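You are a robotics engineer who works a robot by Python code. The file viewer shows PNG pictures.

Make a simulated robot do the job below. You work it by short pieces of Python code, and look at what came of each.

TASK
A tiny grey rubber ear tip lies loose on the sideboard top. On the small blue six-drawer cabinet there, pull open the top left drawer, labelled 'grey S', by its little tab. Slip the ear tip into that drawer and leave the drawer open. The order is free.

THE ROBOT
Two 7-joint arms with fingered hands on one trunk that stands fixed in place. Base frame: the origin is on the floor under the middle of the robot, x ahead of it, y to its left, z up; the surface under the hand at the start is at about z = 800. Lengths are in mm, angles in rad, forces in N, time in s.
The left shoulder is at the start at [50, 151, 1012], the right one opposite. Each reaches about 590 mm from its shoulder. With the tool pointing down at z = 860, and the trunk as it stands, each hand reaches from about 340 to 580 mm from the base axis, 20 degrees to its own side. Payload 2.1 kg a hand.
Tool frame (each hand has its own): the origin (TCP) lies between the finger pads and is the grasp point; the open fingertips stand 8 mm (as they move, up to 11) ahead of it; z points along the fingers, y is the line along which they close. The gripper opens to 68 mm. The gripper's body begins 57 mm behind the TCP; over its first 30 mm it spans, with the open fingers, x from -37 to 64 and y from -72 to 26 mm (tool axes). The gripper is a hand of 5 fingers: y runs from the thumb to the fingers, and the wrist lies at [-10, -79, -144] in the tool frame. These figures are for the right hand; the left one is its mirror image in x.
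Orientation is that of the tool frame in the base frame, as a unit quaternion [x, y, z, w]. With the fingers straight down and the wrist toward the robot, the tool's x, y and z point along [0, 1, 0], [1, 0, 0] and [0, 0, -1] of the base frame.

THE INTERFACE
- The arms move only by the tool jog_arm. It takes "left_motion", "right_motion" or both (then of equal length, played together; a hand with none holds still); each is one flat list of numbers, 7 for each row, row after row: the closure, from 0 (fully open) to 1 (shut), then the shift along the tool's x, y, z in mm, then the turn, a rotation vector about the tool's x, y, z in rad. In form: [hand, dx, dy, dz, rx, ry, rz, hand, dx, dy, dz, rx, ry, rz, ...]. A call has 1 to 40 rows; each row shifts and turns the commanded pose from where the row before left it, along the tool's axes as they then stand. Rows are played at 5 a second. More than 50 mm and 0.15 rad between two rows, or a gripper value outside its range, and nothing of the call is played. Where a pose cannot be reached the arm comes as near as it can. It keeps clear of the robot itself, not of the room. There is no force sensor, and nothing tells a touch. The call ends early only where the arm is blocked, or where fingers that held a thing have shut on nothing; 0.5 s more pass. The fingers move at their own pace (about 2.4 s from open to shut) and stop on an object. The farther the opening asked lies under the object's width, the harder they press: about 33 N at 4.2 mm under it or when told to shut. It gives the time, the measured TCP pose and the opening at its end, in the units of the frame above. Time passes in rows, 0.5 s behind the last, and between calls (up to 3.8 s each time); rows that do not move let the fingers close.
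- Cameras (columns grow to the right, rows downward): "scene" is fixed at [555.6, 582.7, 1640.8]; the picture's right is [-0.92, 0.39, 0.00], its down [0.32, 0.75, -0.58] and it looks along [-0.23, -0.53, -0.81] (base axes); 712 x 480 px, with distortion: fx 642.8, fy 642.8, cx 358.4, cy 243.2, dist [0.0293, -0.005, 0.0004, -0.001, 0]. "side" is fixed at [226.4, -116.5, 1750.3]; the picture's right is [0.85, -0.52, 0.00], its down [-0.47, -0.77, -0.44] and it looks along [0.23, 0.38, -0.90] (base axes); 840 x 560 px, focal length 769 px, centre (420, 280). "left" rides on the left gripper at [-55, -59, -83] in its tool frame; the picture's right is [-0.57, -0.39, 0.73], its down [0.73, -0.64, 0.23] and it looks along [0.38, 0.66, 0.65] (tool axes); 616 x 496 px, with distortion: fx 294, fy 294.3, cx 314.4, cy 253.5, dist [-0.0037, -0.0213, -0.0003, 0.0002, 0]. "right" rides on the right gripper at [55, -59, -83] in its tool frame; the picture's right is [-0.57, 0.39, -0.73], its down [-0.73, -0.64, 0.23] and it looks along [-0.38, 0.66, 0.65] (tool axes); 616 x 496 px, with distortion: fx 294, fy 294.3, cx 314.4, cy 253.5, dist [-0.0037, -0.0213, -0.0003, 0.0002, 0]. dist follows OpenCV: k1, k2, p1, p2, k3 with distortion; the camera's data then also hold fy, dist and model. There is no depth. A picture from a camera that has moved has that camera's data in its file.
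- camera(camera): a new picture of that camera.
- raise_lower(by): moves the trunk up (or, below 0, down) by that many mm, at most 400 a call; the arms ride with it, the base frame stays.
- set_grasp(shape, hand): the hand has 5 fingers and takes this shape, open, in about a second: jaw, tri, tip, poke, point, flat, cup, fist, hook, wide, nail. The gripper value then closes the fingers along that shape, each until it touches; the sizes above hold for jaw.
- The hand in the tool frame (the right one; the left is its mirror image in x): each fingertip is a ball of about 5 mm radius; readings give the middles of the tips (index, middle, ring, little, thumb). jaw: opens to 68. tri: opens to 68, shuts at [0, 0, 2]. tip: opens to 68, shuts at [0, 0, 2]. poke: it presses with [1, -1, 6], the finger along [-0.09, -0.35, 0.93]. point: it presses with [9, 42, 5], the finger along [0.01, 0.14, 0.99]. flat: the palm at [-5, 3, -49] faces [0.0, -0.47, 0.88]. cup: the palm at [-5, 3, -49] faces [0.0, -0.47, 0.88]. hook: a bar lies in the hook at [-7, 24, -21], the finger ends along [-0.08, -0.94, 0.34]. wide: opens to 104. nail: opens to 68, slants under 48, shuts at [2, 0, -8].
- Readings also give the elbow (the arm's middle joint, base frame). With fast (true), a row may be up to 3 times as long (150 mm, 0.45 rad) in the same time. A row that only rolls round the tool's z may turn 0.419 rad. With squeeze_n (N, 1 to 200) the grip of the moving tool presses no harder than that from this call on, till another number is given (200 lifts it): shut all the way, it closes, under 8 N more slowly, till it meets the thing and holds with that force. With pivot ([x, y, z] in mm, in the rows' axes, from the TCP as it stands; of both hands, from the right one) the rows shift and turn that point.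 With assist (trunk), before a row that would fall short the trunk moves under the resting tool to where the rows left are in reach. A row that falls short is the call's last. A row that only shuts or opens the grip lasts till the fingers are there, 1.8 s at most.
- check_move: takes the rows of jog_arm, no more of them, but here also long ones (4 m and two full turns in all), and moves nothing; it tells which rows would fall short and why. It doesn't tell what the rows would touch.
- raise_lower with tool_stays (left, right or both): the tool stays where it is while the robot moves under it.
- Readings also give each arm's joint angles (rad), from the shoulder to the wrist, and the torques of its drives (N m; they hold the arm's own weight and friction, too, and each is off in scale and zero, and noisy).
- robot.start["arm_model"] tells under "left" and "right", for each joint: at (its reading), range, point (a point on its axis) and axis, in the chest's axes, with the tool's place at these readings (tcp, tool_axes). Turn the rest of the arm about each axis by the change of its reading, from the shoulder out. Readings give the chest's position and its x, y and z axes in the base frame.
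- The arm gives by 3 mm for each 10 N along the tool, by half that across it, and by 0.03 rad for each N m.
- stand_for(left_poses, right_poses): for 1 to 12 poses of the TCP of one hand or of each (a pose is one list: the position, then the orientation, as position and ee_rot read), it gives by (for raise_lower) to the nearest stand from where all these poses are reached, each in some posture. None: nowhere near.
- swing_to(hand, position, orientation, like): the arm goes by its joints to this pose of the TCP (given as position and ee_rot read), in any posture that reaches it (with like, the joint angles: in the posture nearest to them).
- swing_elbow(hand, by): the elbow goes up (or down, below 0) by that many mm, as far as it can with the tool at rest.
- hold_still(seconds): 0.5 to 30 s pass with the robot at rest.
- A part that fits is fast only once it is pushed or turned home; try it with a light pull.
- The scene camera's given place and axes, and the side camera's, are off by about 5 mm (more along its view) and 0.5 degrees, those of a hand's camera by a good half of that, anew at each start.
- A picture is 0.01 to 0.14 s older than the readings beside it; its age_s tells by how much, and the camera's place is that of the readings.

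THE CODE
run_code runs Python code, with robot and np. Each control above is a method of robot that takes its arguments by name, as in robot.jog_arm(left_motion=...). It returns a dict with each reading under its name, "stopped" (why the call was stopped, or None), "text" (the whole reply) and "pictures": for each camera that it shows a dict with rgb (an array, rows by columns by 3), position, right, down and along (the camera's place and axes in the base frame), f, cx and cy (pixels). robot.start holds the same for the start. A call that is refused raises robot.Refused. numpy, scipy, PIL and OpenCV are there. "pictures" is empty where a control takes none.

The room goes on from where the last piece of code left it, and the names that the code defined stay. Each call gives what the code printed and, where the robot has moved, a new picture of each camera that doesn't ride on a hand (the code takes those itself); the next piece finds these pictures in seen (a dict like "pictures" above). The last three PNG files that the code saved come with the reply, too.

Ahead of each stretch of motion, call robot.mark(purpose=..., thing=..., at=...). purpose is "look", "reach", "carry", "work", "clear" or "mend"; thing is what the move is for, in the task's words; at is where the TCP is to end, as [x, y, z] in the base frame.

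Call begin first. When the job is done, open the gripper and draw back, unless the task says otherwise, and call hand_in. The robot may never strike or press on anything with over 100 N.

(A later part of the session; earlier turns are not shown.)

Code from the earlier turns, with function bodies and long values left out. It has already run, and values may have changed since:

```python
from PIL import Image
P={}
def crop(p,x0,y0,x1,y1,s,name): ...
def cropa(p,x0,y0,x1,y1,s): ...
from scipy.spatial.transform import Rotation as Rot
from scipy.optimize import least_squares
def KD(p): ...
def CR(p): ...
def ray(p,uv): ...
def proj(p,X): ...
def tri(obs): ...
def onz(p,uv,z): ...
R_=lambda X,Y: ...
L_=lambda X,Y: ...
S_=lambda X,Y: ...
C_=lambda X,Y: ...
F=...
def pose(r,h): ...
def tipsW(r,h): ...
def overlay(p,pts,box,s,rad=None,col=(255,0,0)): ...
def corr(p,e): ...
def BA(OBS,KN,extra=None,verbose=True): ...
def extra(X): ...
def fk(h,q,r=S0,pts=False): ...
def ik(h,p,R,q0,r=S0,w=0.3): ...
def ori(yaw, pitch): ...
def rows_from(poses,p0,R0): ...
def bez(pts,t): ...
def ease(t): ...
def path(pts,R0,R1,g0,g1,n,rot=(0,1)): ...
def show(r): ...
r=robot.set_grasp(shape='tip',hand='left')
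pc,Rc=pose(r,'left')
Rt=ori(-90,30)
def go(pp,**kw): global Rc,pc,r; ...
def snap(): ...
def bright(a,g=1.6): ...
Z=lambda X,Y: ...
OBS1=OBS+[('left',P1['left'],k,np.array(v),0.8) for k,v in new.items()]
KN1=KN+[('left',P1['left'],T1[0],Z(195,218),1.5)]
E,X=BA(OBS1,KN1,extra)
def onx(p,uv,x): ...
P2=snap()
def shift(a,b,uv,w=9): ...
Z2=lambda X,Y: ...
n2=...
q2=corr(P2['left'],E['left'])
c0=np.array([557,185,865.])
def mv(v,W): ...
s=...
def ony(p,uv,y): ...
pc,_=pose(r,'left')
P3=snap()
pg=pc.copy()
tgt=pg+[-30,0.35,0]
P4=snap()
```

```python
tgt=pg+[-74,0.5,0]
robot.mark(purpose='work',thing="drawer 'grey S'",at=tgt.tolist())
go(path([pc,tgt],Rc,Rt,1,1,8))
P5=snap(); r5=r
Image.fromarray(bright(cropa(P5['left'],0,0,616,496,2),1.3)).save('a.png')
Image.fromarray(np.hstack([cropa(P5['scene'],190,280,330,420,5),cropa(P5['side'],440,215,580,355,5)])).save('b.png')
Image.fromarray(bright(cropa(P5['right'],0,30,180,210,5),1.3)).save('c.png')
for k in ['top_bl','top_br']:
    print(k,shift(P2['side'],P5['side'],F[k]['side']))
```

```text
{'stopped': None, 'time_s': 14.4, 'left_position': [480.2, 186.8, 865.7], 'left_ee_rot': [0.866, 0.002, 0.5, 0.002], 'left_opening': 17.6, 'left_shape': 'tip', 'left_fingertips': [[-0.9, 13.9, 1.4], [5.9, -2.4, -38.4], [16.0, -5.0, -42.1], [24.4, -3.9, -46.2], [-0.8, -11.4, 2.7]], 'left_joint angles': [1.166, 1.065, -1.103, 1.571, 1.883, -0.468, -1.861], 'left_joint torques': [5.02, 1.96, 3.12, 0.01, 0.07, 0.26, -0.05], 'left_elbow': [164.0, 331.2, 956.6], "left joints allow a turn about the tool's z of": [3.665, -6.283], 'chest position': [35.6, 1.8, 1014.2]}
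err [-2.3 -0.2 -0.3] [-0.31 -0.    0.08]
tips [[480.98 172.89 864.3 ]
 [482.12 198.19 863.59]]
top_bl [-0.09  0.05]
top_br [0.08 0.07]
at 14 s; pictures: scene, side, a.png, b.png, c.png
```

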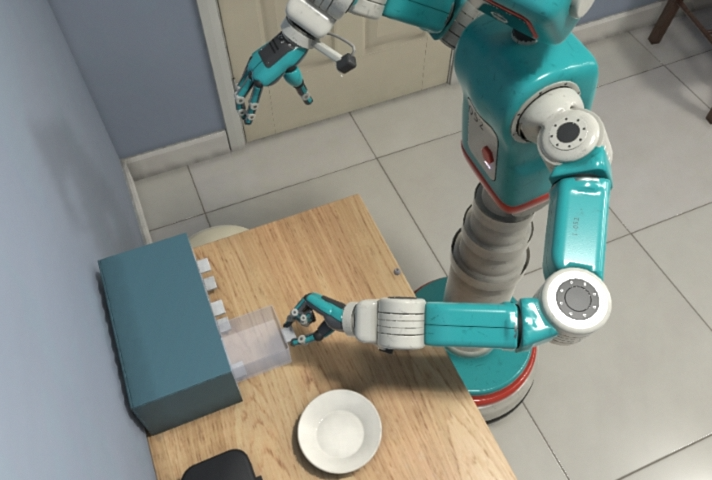

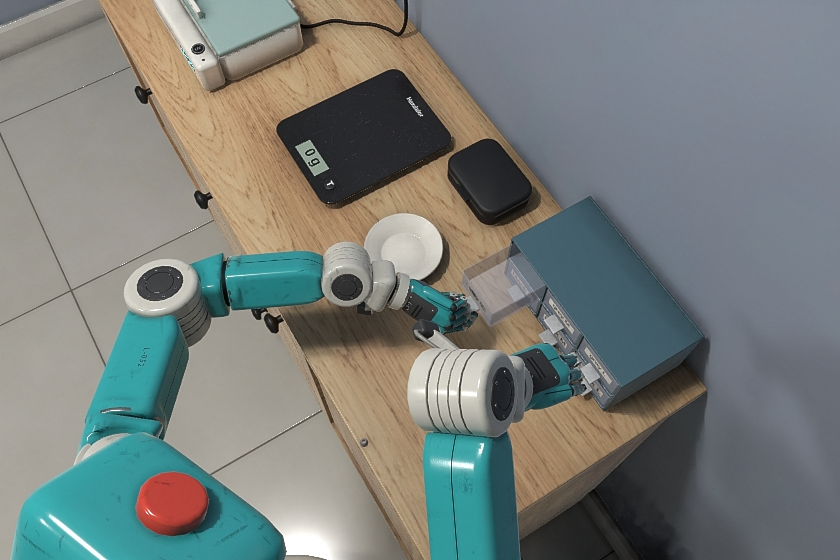

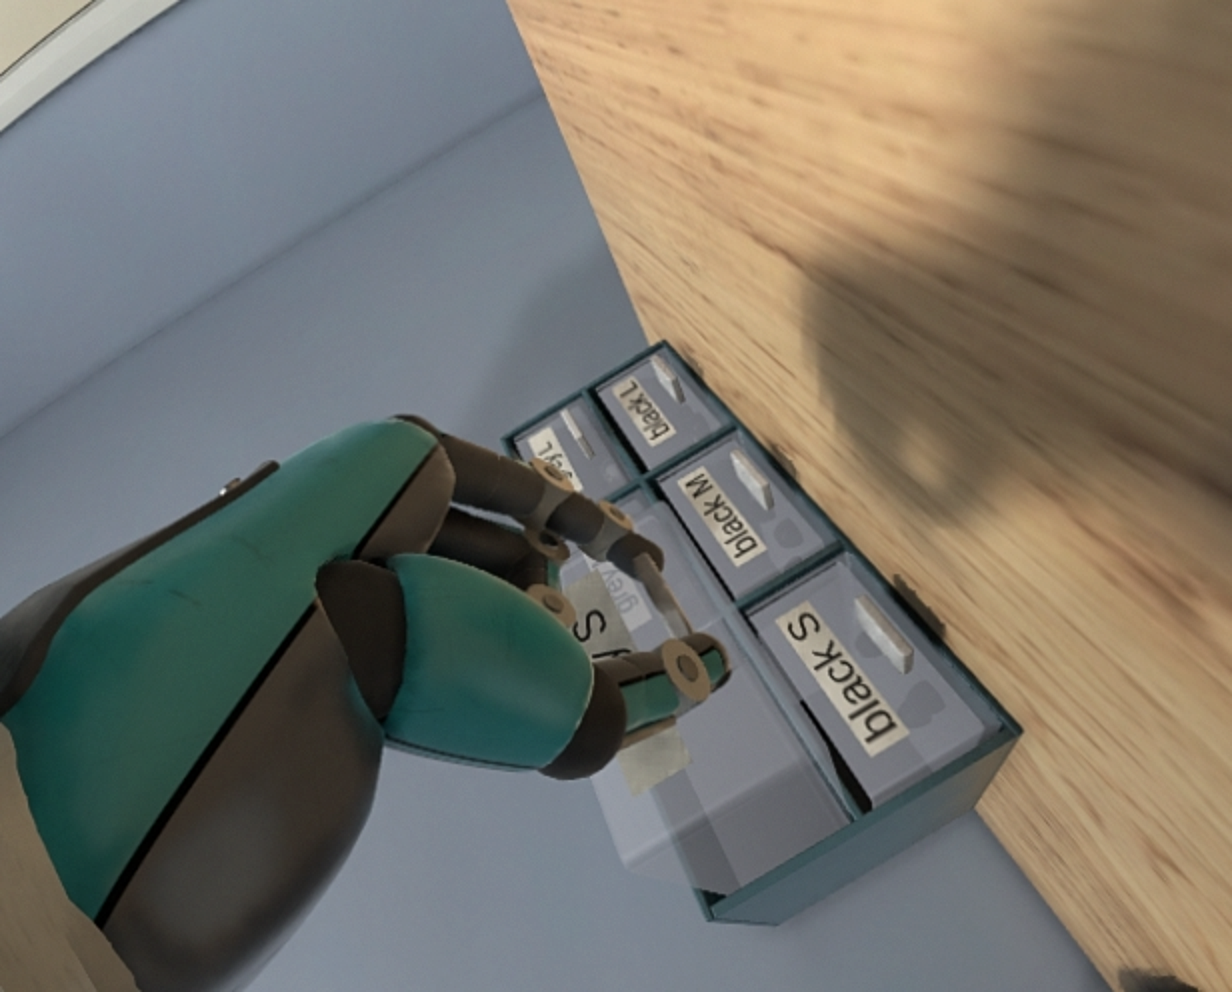

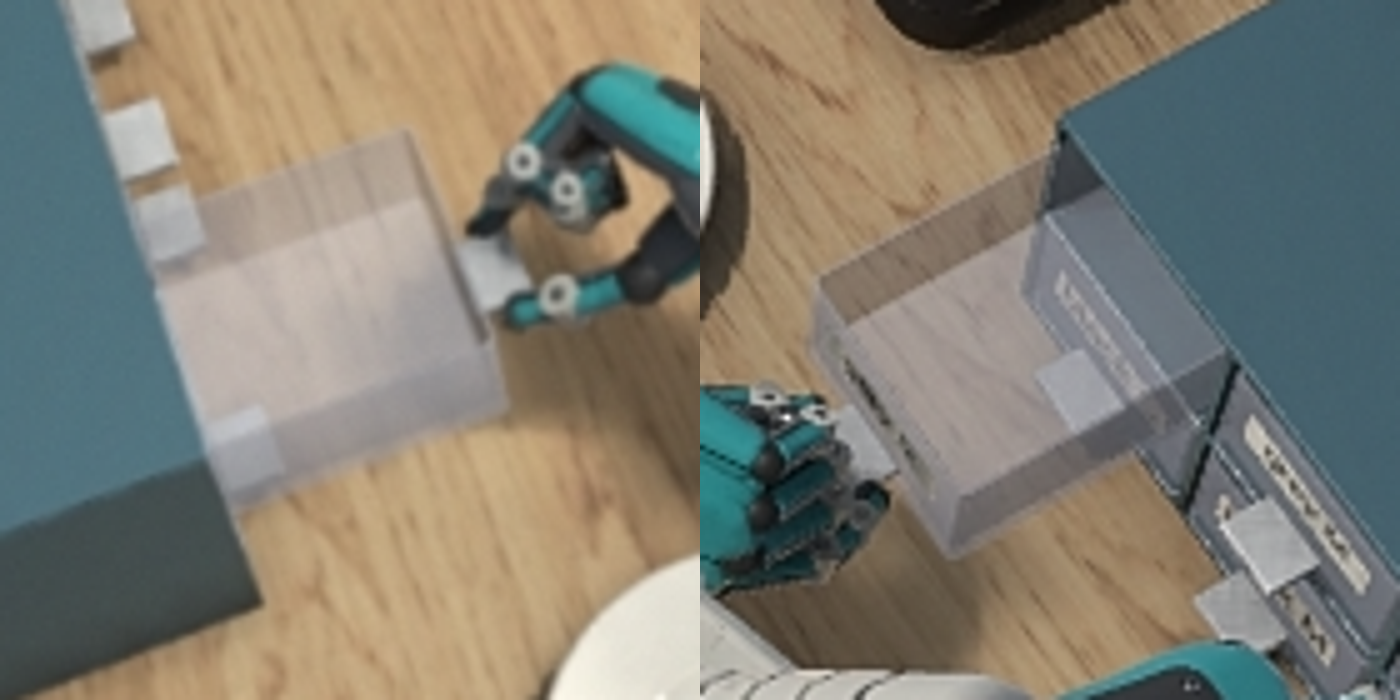

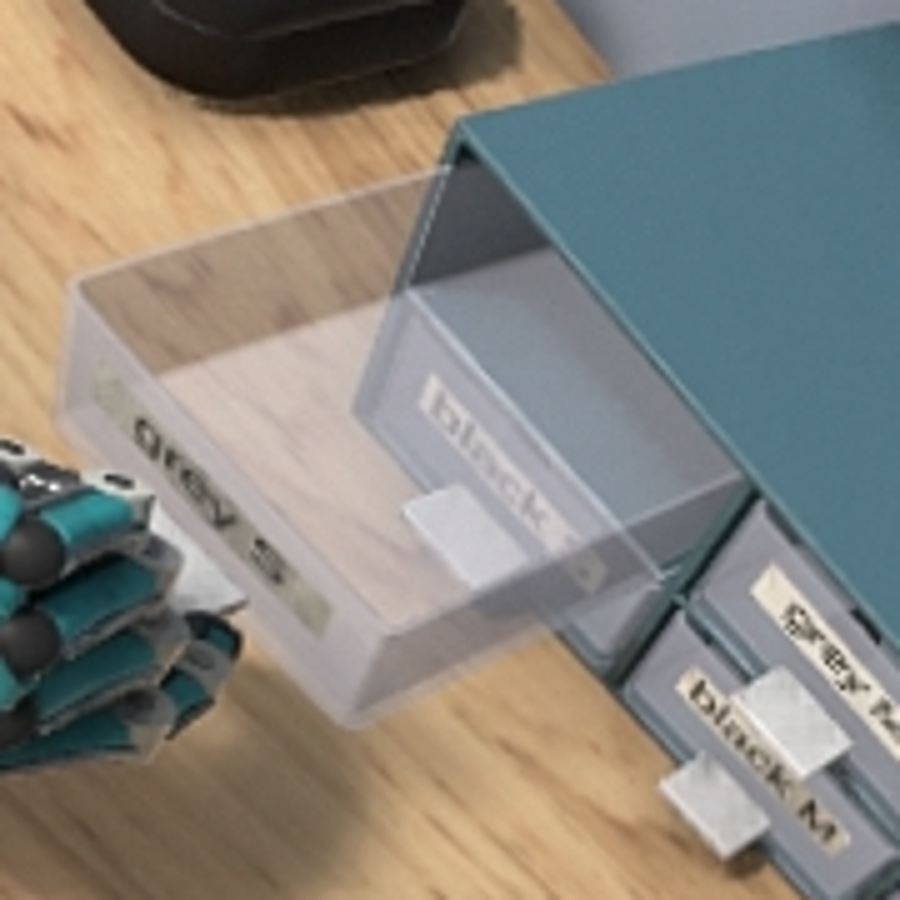

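```python
Rp=ori(-90,90)
pre=np.array([290,121,845.])
pp=[(.52,pc.copy(),Rt)]+path([pc,[400,187,872],[300,128,900],pre],Rt,Rp,.52,.52,17,rot=(0.1,0.95))
pp=[(g if i<8 else .62,p,R) for i,(g,p,R) in enumerate(pp)]
print(robot.check_move(left_motion=rows_from(pp+[(.62,[290,121,806],Rp)],pc,Rc))['text'])
q=np.array(r['left_joint angles'])
for g,p,R in pp:
    q,e=ik('left',p,R,q,r); pts=fk('left',q,r,True)[2]; print(p,round(e,1),q,pts[3].round(),pts[5].round(),(p+R@[-55,-59,-83]).round())
```

```text
every row is in reach
left fingertips at the last pose, as now bent (base frame): [[288.0, 107.0, 803.0], [294.0, 123.0, 843.0], [304.0, 125.0, 847.0], [312.0, 124.0, 851.0], [288.0, 133.0, 803.0]]
[482.5 187.  866. ] 0.0 [ 1.17  1.03 -1.1   1.52  1.9  -0.49 -1.89] [169. 327. 955.] [363. 266. 947.] [383. 246. 860.]
[476.37 186.89 866.48] 0.0 [ 1.16  1.06 -1.1   1.57  1.89 -0.47 -1.86] [164. 331. 957.] [357. 266. 947.] [377. 246. 860.]
[466.96 186.34 867.35] 0.0 [ 1.16  1.11 -1.12  1.63  1.86 -0.45 -1.82] [157. 336. 960.] [347. 266. 948.] [368. 245. 861.]
[454.62 184.98 868.66] 0.0 [ 1.16  1.16 -1.14  1.72  1.82 -0.43 -1.74] [149. 342. 965.] [336. 264. 951.] [355. 244. 864.]
[439.79 182.5  870.41] 0.0 [ 1.2   1.2  -1.16  1.79  1.76 -0.48 -1.6 ] [143. 346. 972.] [327. 262. 961.] [340. 241. 873.]
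[423.02 178.71 872.49] 0.0 [ 1.23  1.24 -1.17  1.87  1.71 -0.55 -1.46] [137. 350. 978.] [318. 258. 972.] [324. 238. 883.]
[404.95 173.61 874.68] 0.0 [ 1.26  1.28 -1.18  1.94  1.69 -0.63 -1.34] [133. 353. 984.] [309. 253. 983.] [307. 233. 894.]
[386.32 167.37 876.65] 0.0 [ 1.29  1.3  -1.18  2.01  1.68 -0.71 -1.22] [129. 355. 988.] [301. 247. 993.] [291. 226. 905.]
[367.93 160.32 878.03] 0.0 [ 1.32  1.31 -1.18  2.06  1.7  -0.8  -1.12] [128. 356. 991.] [ 295.  239. 1002.] [276. 219. 915.]
[350.54 152.9  878.43] 0.0 [ 1.35  1.31 -1.18  2.11  1.72 -0.88 -1.03] [129. 355. 993.] [ 290.  232. 1009.] [262. 212. 924.]
[334.84 145.58 877.54] 0.0 [ 1.37  1.29 -1.18  2.14  1.75 -0.95 -0.95] [132. 354. 994.] [ 287.  225. 1013.] [251. 205. 932.]
[321.37 138.85 875.18] 0.0 [ 1.38  1.27 -1.19  2.15  1.78 -1.01 -0.88] [136. 353. 994.] [ 286.  218. 1015.] [243. 198. 937.]
[310.47 133.05 871.34] 0.0 [ 1.39  1.25 -1.2   2.15  1.81 -1.06 -0.83] [140. 350. 992.] [ 288.  212. 1014.] [238. 192. 940.]
[302.22 128.44 866.25] 0.0 [ 1.39  1.22 -1.21  2.14  1.84 -1.1  -0.79] [145. 348. 990.] [ 291.  208. 1010.] [236. 187. 940.]
[296.48 125.08 860.35] 0.0 [ 1.38  1.2  -1.23  2.12  1.87 -1.13 -0.77] [150. 345. 987.] [ 296.  204. 1005.] [235. 184. 939.]
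[292.88 122.88 854.31] 0.0 [ 1.37  1.17 -1.24  2.09  1.89 -1.15 -0.76] [155. 343. 985.] [301. 202. 998.] [237. 182. 936.]
[290.9  121.61 848.91] 0.0 [ 1.36  1.17 -1.25  2.09  1.88 -1.14 -0.76] [155. 342. 983.] [301. 201. 993.] [236. 181. 932.]
[290. 121. 845.] 0.0 [ 1.35  1.17 -1.26  2.09  1.87 -1.13 -0.76] [155. 342. 981.] [300. 200. 989.] [235. 180. 928.]
at 14 s; pictures: scene, side
```

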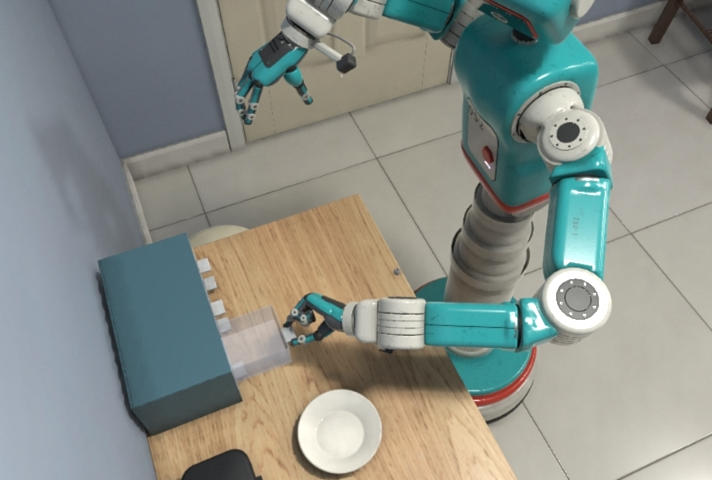

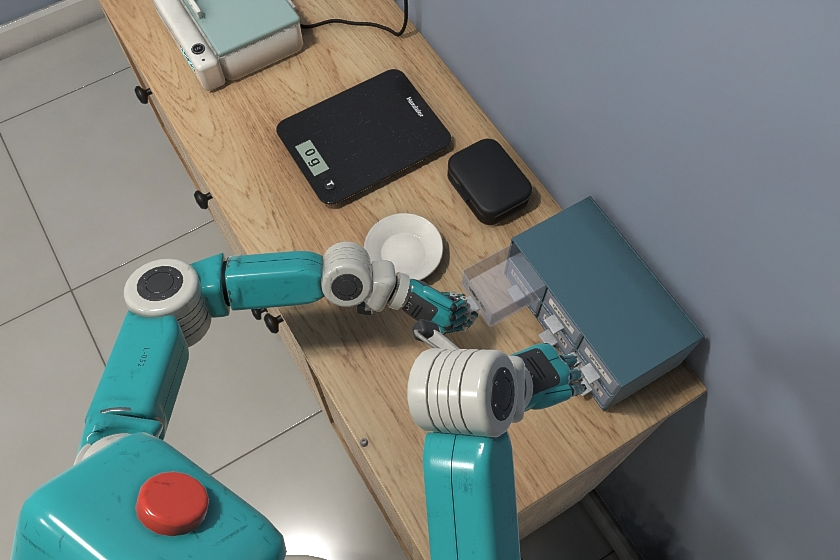

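```python
robot.mark(purpose='clear',thing="tab of the drawer 'grey S'",at=pc.tolist())
go(pp[:1])
assert r['left_opening']>26
robot.mark(purpose='reach',thing="grey rubber ear tip",at=[290,121,807.5])
go(pp[1:])
P6=snap(); r6=r
Image.fromarray(bright(overlay(corr(P6['left'],E['left']),np.vstack([X['tip'],tipsW(r,'left')[[0,4]]]),(0,0,616,496),2),1.1)).save('a.png')
uv=proj(corr(P6['left'],E['left']),X['tip'])[0]; print(uv); u,v=uv.astype(int)
Image.fromarray(bright(cropa(P6['left'],u-30,v-30,u+30,v+30,14),1.2)).save('b.png')
```

```text
{'stopped': None, 'time_s': 15.7, 'left_position': [480.4, 187.2, 865.7], 'left_ee_rot': [0.866, 0.002, 0.5, 0.002], 'left_opening': 33.3, 'left_shape': 'tip', 'left_fingertips': [[0.8, 21.9, 2.8], [5.7, -3.2, -32.0], [16.3, -5.2, -36.7], [23.5, -5.7, -41.1], [0.8, -22.1, 2.3]], 'left_joint angles': [1.166, 1.063, -1.105, 1.571, 1.883, -0.466, -1.859], 'left_joint torques': [4.93, 1.95, 2.84, 0.61, 0.07, 0.23, 0.0], 'left_elbow': [164.0, 331.2, 956.6], "left joints allow a turn about the tool's z of": [3.665, -6.283], 'chest position': [35.6, 2.1, 1014.2]}
err [-2.1  0.2 -0.3] [-0.31 -0.    0.08]
tips [[483.26 165.3  865.11]
 [482.76 209.3  865.12]]
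{'stopped': None, 'time_s': 19.5, 'left_position': [288.6, 119.4, 843.7], 'left_ee_rot': [1.0, 0.001, 0.001, 0.001], 'left_opening': 25.6, 'left_shape': 'tip', 'left_fingertips': [[-0.6, 18.3, 2.9], [5.4, -3.2, -31.6], [16.3, -5.5, -37.0], [24.2, -5.0, -39.7], [0.5, -17.8, 2.2]], 'left_joint angles': [1.349, 1.18, -1.264, 2.126, 1.859, -1.115, -0.737], 'left_joint torques': [3.78, 0.71, 2.42, 0.08, 0.11, 0.15, -0.03], 'left_elbow': [150.7, 343.4, 983.4], "left joints allow a turn about the tool's z of": [2.793, -0.873], 'chest position': [34.8, 1.7, 1015.4]}
err [-1.4 -1.6 -1.3] [-0.11 -0.11  0.11]
tips [[288.04 101.09 840.84]
 [289.07 137.2  841.47]]
[385.21 319.3 ]
at 20 s; pictures: scene, side, a.png, b.png
```

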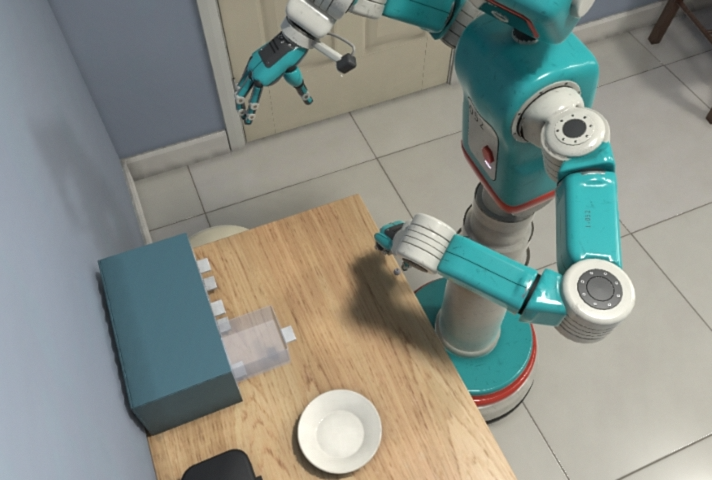

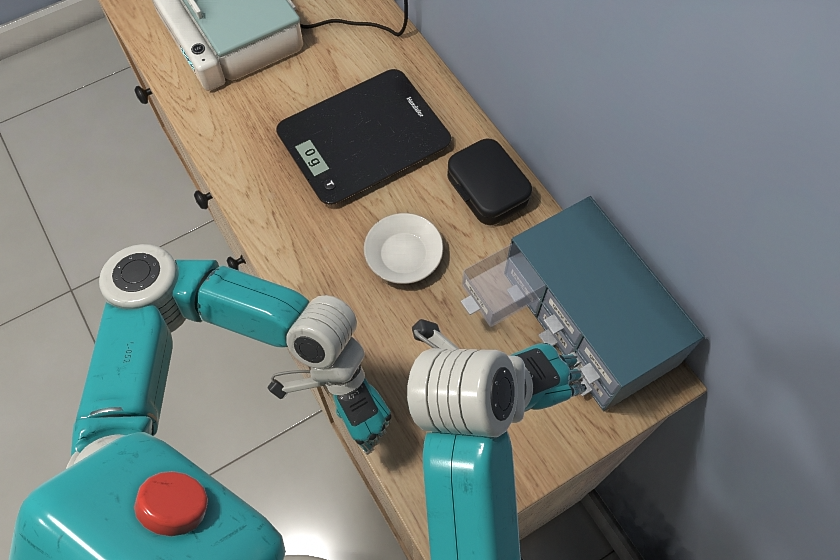

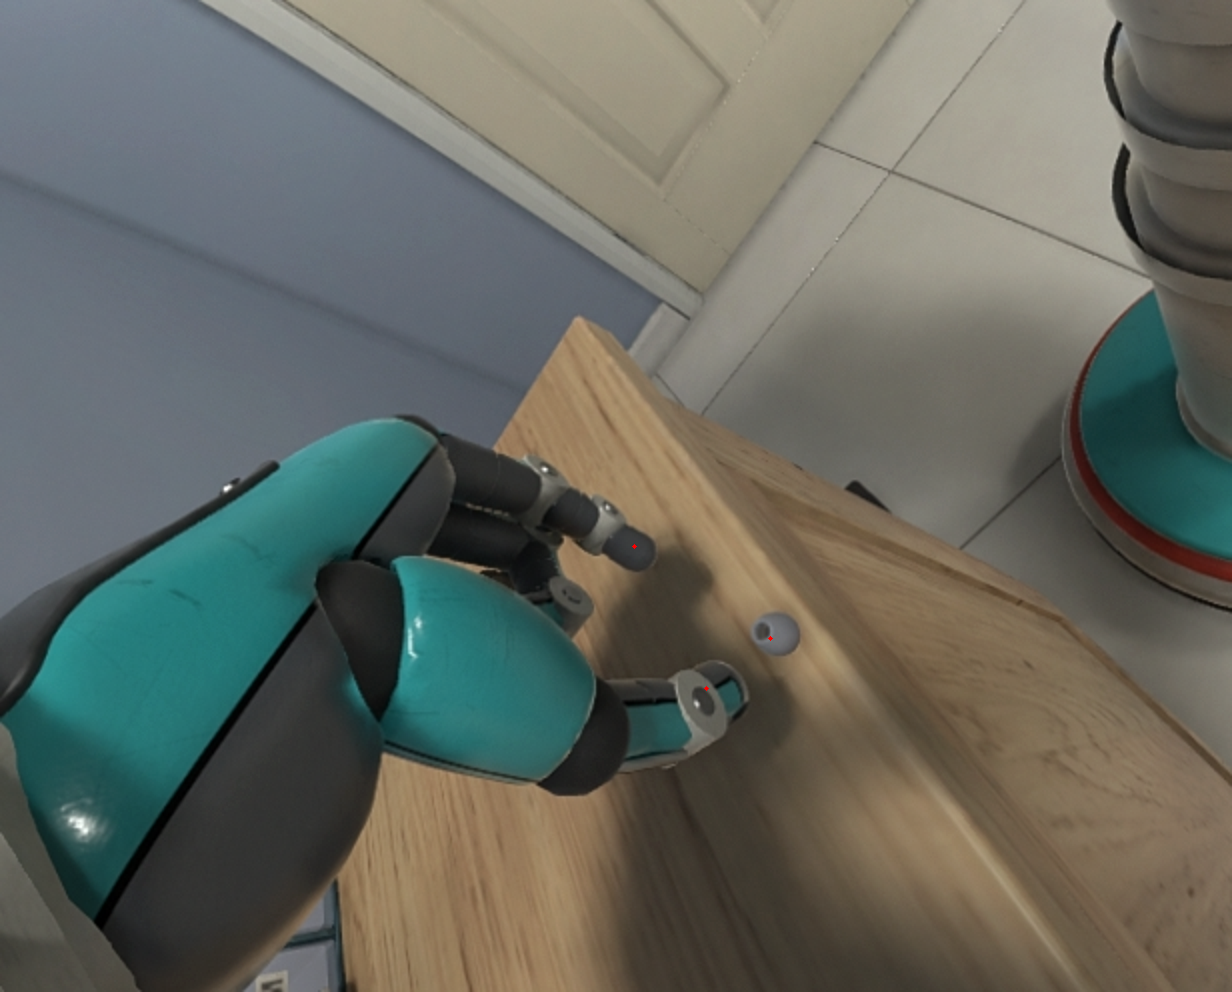

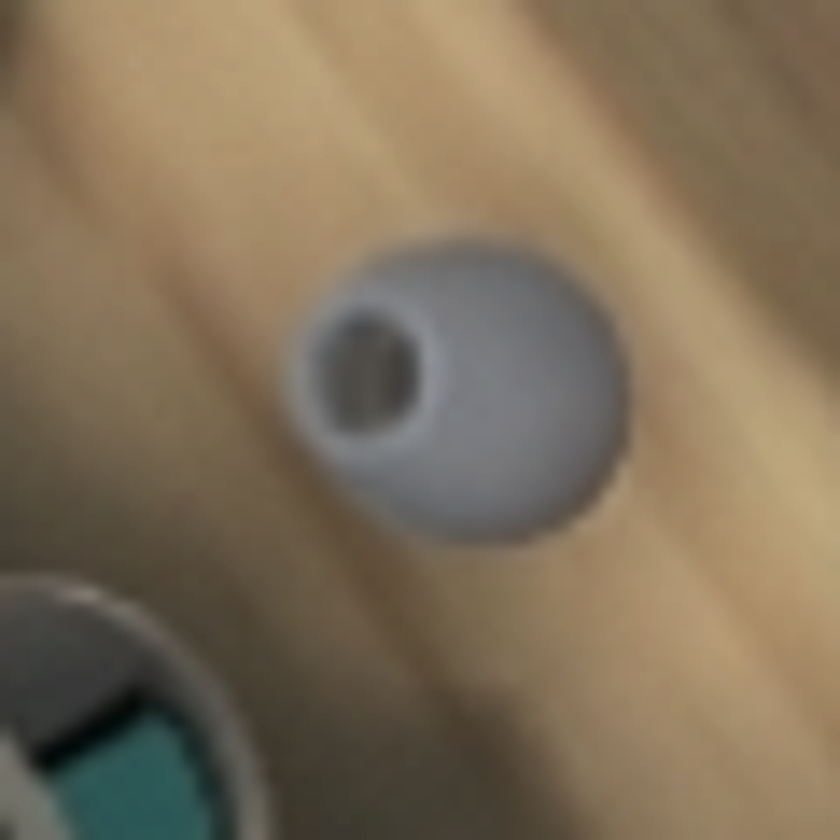

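```python
Z6=lambda X,Y:(355+X/14,289+Y/14)
q6=corr(P6['left'],E['left'])
print(tri([(q6,Z6(462,392)),(corr(P['side'],E['side']),F['tip']['side']),(corr(P['scene'],E['scene']),F['tip']['scene'])]))
for z in [798,800,802]:
    print(z,'top',onz(q6,Z6(362,374),z+9),'sides',onz(q6,Z6(490,237),z+2.5),onz(q6,Z6(468,549),z+2.5),'near',onz(q6,Z6(632,408),z))
print('edge',onz(q6,Z6(520,0),800),onz(q6,Z6(830,400),800),onz(q6,(289,158),800))
OBS6=OBS1+[('left',P6['left'],'tip',np.array(Z6(462,392)),1.5),('left',P6['left'],'corner',np.array((289.5,158)),1.),('scene',P['scene'],'corner',np.array((359,194.)),.7)]
E6,X6=BA(OBS6,KN1,extra)
```

```text
(array([289.48, 120.86, 804.  ]), [[-1.1, 1.4], [-0.1, 0.6], [0.3, 0.2]])
798 top [289.92 119.2  807.  ] sides [285.85 115.61 800.5 ] [293.37 123.31 800.5 ] near [286.35 122.57 798.  ]
800 top [288.98 120.22 809.  ] sides [285.03 116.63 802.5 ] [292.43 124.22 802.5 ] near [285.53 123.47 800.  ]
802 top [288.04 121.24 811.  ] sides [284.2  117.66 804.5 ] [291.48 125.12 804.5 ] near [284.71 124.37 802.  ]
edge [279.77 109.7  800.  ] [279.72 127.9  800.  ] [281.27 -45.98 800.  ]
cost 33.727671734685394 109
scene [0.94 0.99 1.76] [-0.61  0.16  0.08]
side [2.19 1.36 4.18] [-0.16 -0.22 -0.02]
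left [-0.28  1.24 -1.62] [-0.1   0.04 -0.21]
right [-1.52 -1.05 -2.35] [ 0.1  -0.03  0.18]
bot_fl [566.14 223.62 801.66] [0.75 0.48 0.65]
corner [281.18 -47.09 799.15] [0.82 2.45 1.85]
ltab_fl [549.6  195.81 817.82] [0.7  0.49 0.57]
ltab_fr [549.08 174.95 818.06] [0.73 0.54 0.58]
tab_bl [564.65 196.1  866.46] [0.7  0.49 0.43]
tab_br [564.89 175.39 866.46] [0.73 0.55 0.5 ]
tab_fl [549.7  195.99 866.41] [0.64 0.47 0.41]
tab_fr [549.8  174.87 866.49] [0.63 0.48 0.43]
tip [289.35 120.86 803.99] [0.6  0.71 1.29]
top_bl [687.52 224.25 900.14] [0.89 0.61 0.51]
top_br [687.34  -1.62 901.12] [0.9  0.86 0.59]
top_fl [566.14 223.66 900.93] [0.66 0.46 0.42]
top_fr [565.88  -1.12 901.11] [0.63 0.71 0.51]
at 20 s; pictures: none, as the robot has not moved
```

```python
pm,_=pose(r,'left')
d=np.array([289.0,120.6,817.0])-pm
go(path([pc,pc+d],Rc,Rp,.62,.67,5))
P7=snap(); r7=r
q7=corr(P7['left'],E['left'])
def ring(c,rad,n=16): return np.array([[c[0]+rad*np.cos(a),c[1]+rad*np.sin(a),c[2]] for a in np.linspace(0,2*np.pi,n,endpoint=False)])
Image.fromarray(bright(overlay(q7,np.vstack([ring([289,120.4,800],5.1),ring([289,120.4,809],2.2,8),tipsW(r,'left')[[0,4]]]),(290,250,400,370),9),1.3)).save('a.png')
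Image.fromarray(bright(cropa(P7['scene'],370,240,430,300,14),1.3)).save('b.png')
```

```text
{'stopped': None, 'time_s': 21.0, 'left_position': [288.6, 122.1, 818.0], 'left_ee_rot': [1.0, 0.001, 0.001, 0.001], 'left_opening': 20.5, 'left_shape': 'tip', 'left_fingertips': [[-0.4, 16.3, 3.6], [5.4, -3.2, -31.6], [16.9, -5.2, -37.3], [24.0, -5.1, -40.9], [0.0, -16.9, 1.7]], 'left_joint angles': [1.272, 1.173, -1.299, 2.1, 1.803, -1.049, -0.791], 'left_joint torques': [3.58, 1.77, 2.33, 0.68, 0.06, 0.18, -0.04], 'left_elbow': [148.2, 341.8, 974.0], "left joints allow a turn about the tool's z of": [2.793, -1.047], 'chest position': [34.9, 1.7, 1015.3]}
err [-1.8 -0.1 -0.3] [-0.11 -0.11  0.11]
tips [[288.24 105.79 814.43]
 [288.57 139.   816.27]]
at 21 s; pictures: scene, side, a.png, b.png
```

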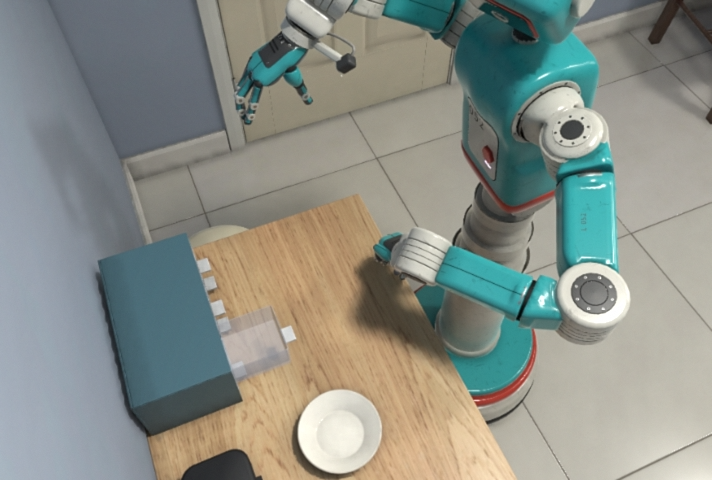

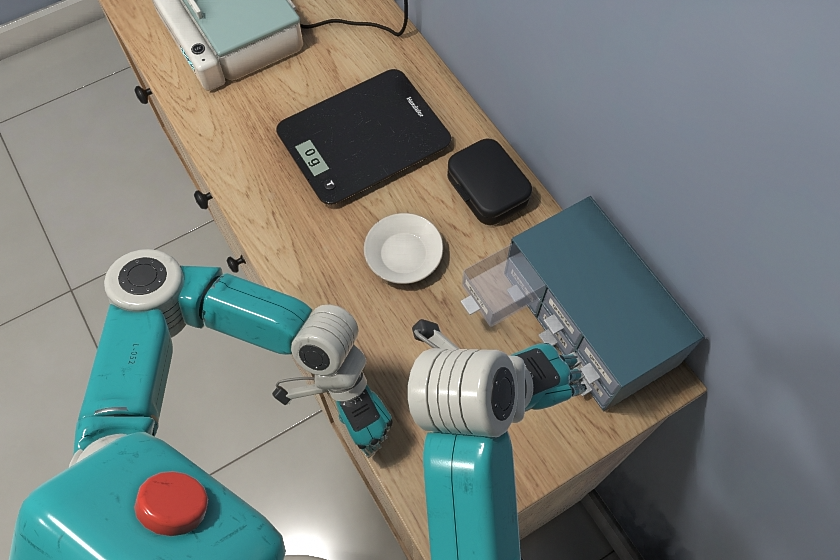

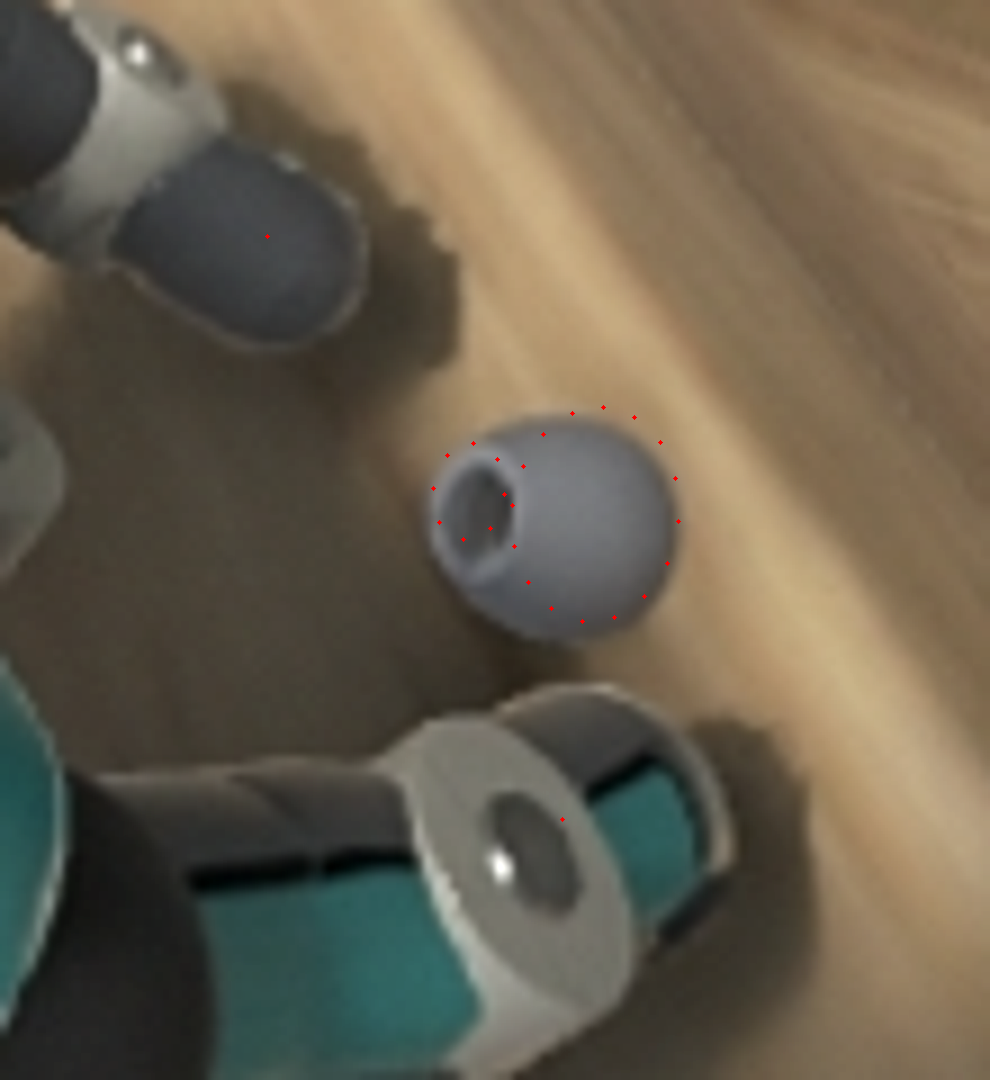

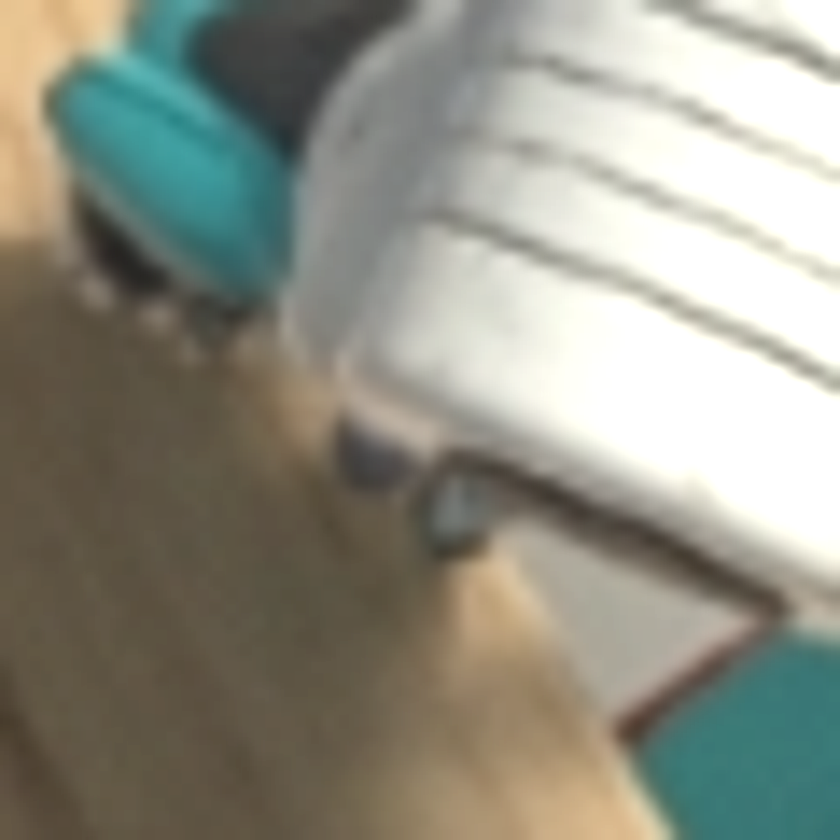

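```python
go(path([pc,pc+[0.3,-1.6,-10.6]],Rc,Rp,.67,.67,3))
P8=snap(); r8=r
q8=corr(P8['left'],E['left'])
Image.fromarray(bright(overlay(q8,np.vstack([ring([289.3,120.7,800],5.1),ring([289.3,120.7,808.6],2.2,8),tipsW(r,'left')[[0,4]],tipsW(r,'left')[[0,4]].mean(0)]),(290,250,400,370),9),1.5)).save('a.png')
```

```text
{'stopped': None, 'time_s': 21.8, 'left_position': [288.2, 120.4, 808.5], 'left_ee_rot': [1.0, 0.002, 0.001, 0.002], 'left_opening': 20.8, 'left_shape': 'tip', 'left_fingertips': [[-0.4, 16.3, 3.6], [5.4, -3.2, -31.6], [16.9, -5.2, -37.3], [24.0, -5.1, -40.9], [0.0, -16.9, 1.7]], 'left_joint angles': [1.246, 1.162, -1.311, 2.087, 1.78, -1.025, -0.801], 'left_joint torques': [2.83, 1.5, 1.7, -0.01, -0.03, -0.14, -0.05], 'left_elbow': [147.3, 343.6, 974.0], "left joints allow a turn about the tool's z of": [2.793, -1.047], 'chest position': [34.4, 1.4, 1015.5]}
err [-2.5 -0.2  0.8] [-0.23 -0.11  0.23]
tips [[287.87 104.08 804.96]
 [288.14 137.29 806.73]]
at 22 s; pictures: scene, side, a.png
```

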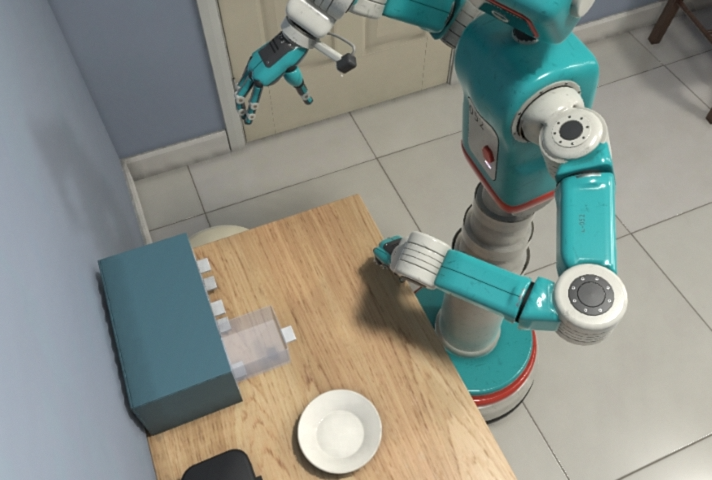

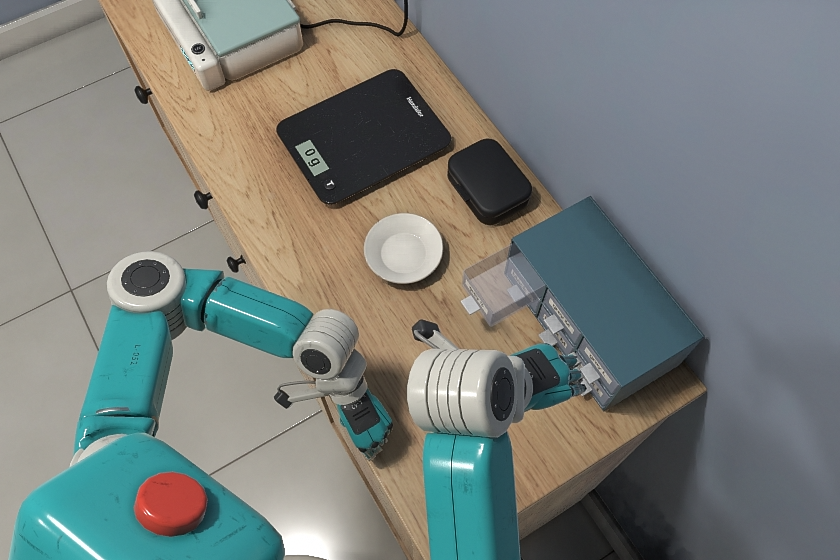

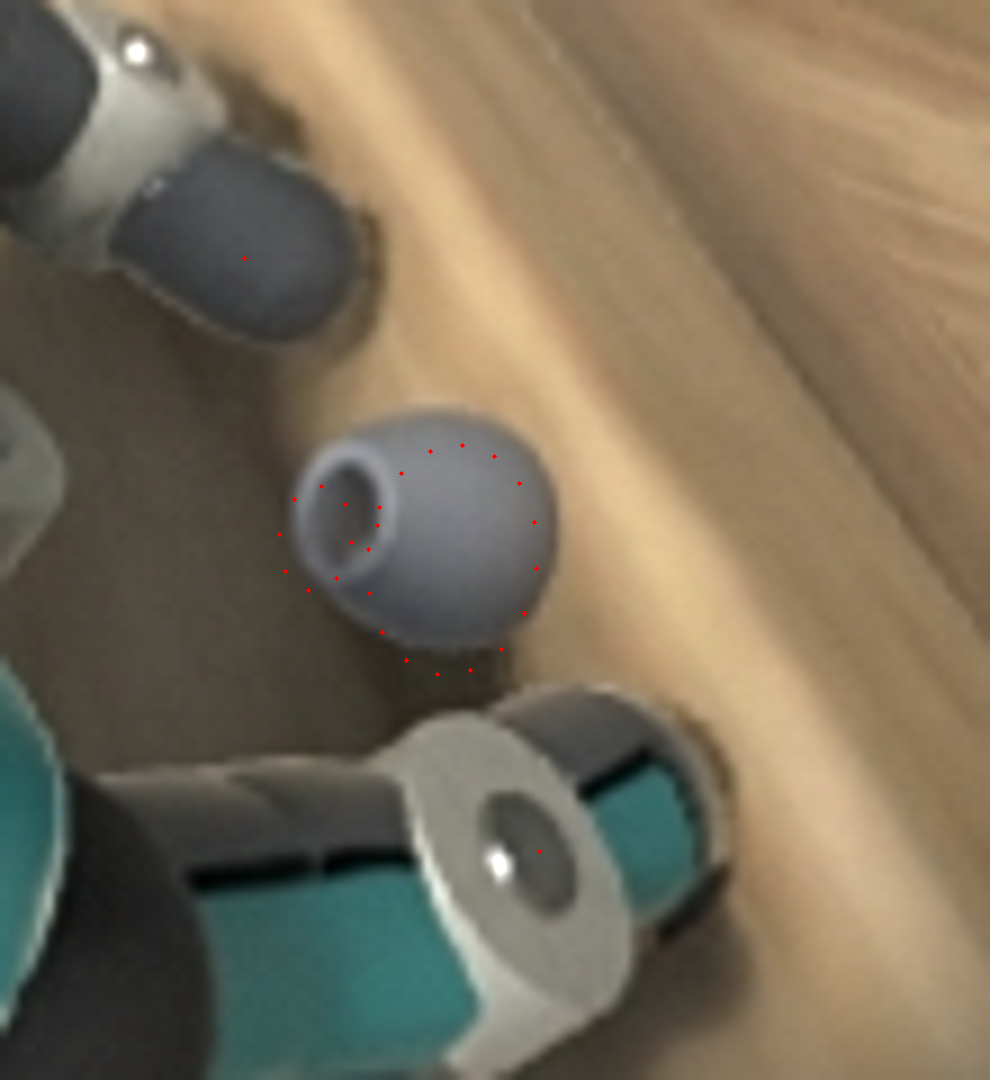

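```python
go([(1,pc.copy(),Rp)],squeeze_n=4)
P9=snap(); r9=r
Image.fromarray(bright(cropa(P9['left'],290,250,400,370,9),1.5)).save('a.png')
```

```text
{'stopped': None, 'time_s': 23.1, 'left_position': [288.6, 122.6, 808.7], 'left_ee_rot': [1.0, 0.002, 0.001, 0.0], 'left_opening': 0.0, 'left_shape': 'tip', 'left_fingertips': [[-1.5, 3.9, 3.1], [6.4, -2.5, -32.2], [15.7, -5.1, -37.0], [24.1, -4.7, -42.3], [-0.4, -9.9, 3.1]], 'left_joint angles': [1.251, 1.161, -1.311, 2.086, 1.78, -1.031, -0.798], 'left_joint torques': [2.11, 0.38, 1.07, 0.14, -0.07, 0.28, -0.07], 'left_elbow': [147.9, 340.9, 968.3], "left joints allow a turn about the tool's z of": [2.793, -1.047], 'chest position': [34.0, 2.9, 1015.1]}
err [-2.1  2.   1. ] [-0.   -0.11  0.23]
tips [[287.12 118.69 805.6 ]
 [288.17 132.5  805.6 ]]
at 23 s; pictures: scene, side, a.png
```

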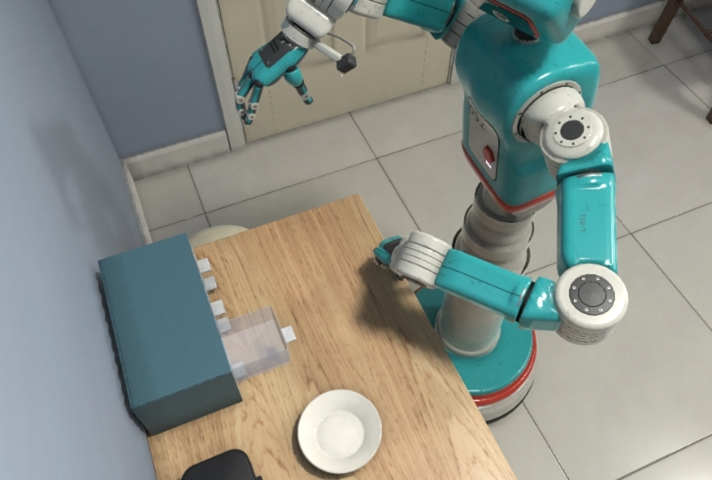

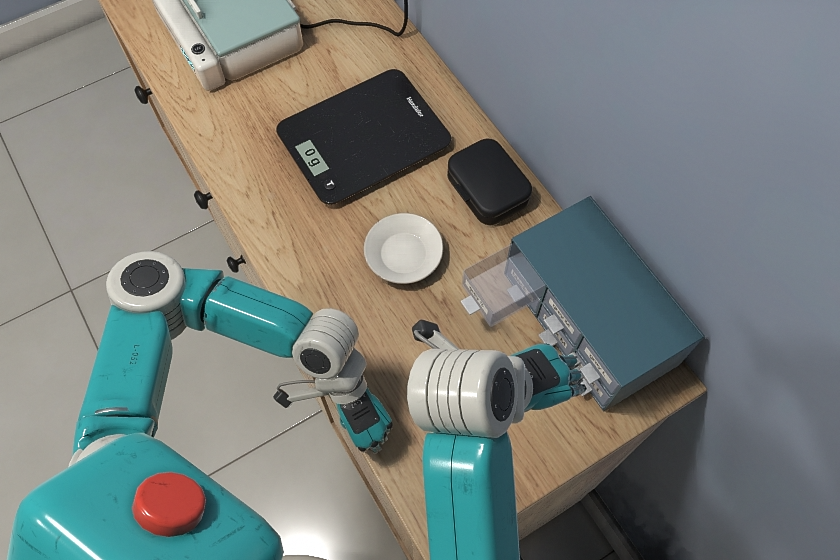

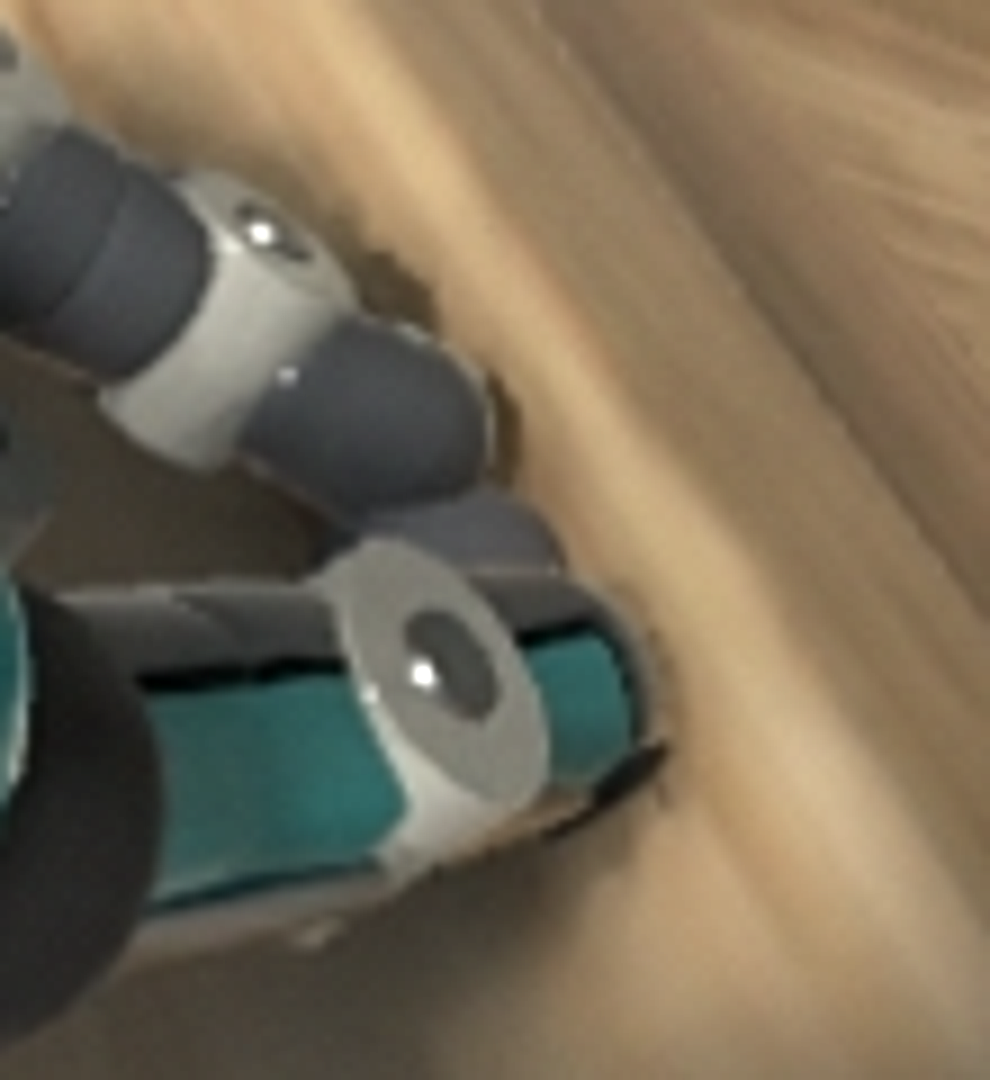

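```python
robot.mark(purpose='carry',thing="grey rubber ear tip",at=[530,186,872])
go([(1,pc+[0,0,3],Rp),(1,pc+[1,0,8],Rp),(1,pc+[4,0,14],Rp)])
P10=snap(); r10=r
Image.fromarray(bright(cropa(P10['left'],290,250,400,370,9),1.5)).save('a.png')
```

```text
{'stopped': None, 'time_s': 24.4, 'left_position': [292.2, 121.4, 820.2], 'left_ee_rot': [1.0, 0.001, 0.001, 0.002], 'left_opening': 0.0, 'left_shape': 'tip', 'left_fingertips': [[-0.8, 0.9, 1.7], [5.9, -2.1, -35.8], [15.9, -3.6, -40.6], [24.3, -3.9, -45.2], [1.5, -3.4, 2.5]], 'left_joint angles': [1.279, 1.157, -1.286, 2.079, 1.812, -1.068, -0.791], 'left_joint torques': [4.14, 1.2, 2.56, 0.47, 0.1, 0.15, 0.0], 'left_elbow': [152.0, 341.1, 973.5], "left joints allow a turn about the tool's z of": [2.793, -1.047], 'chest position': [35.0, 2.9, 1015.7]}
err [-2.5  0.8 -1.5] [-0.23 -0.11  0.11]
tips [[291.41 120.49 818.5 ]
 [293.7  124.79 817.69]]
at 24 s; pictures: scene, side, a.png
```

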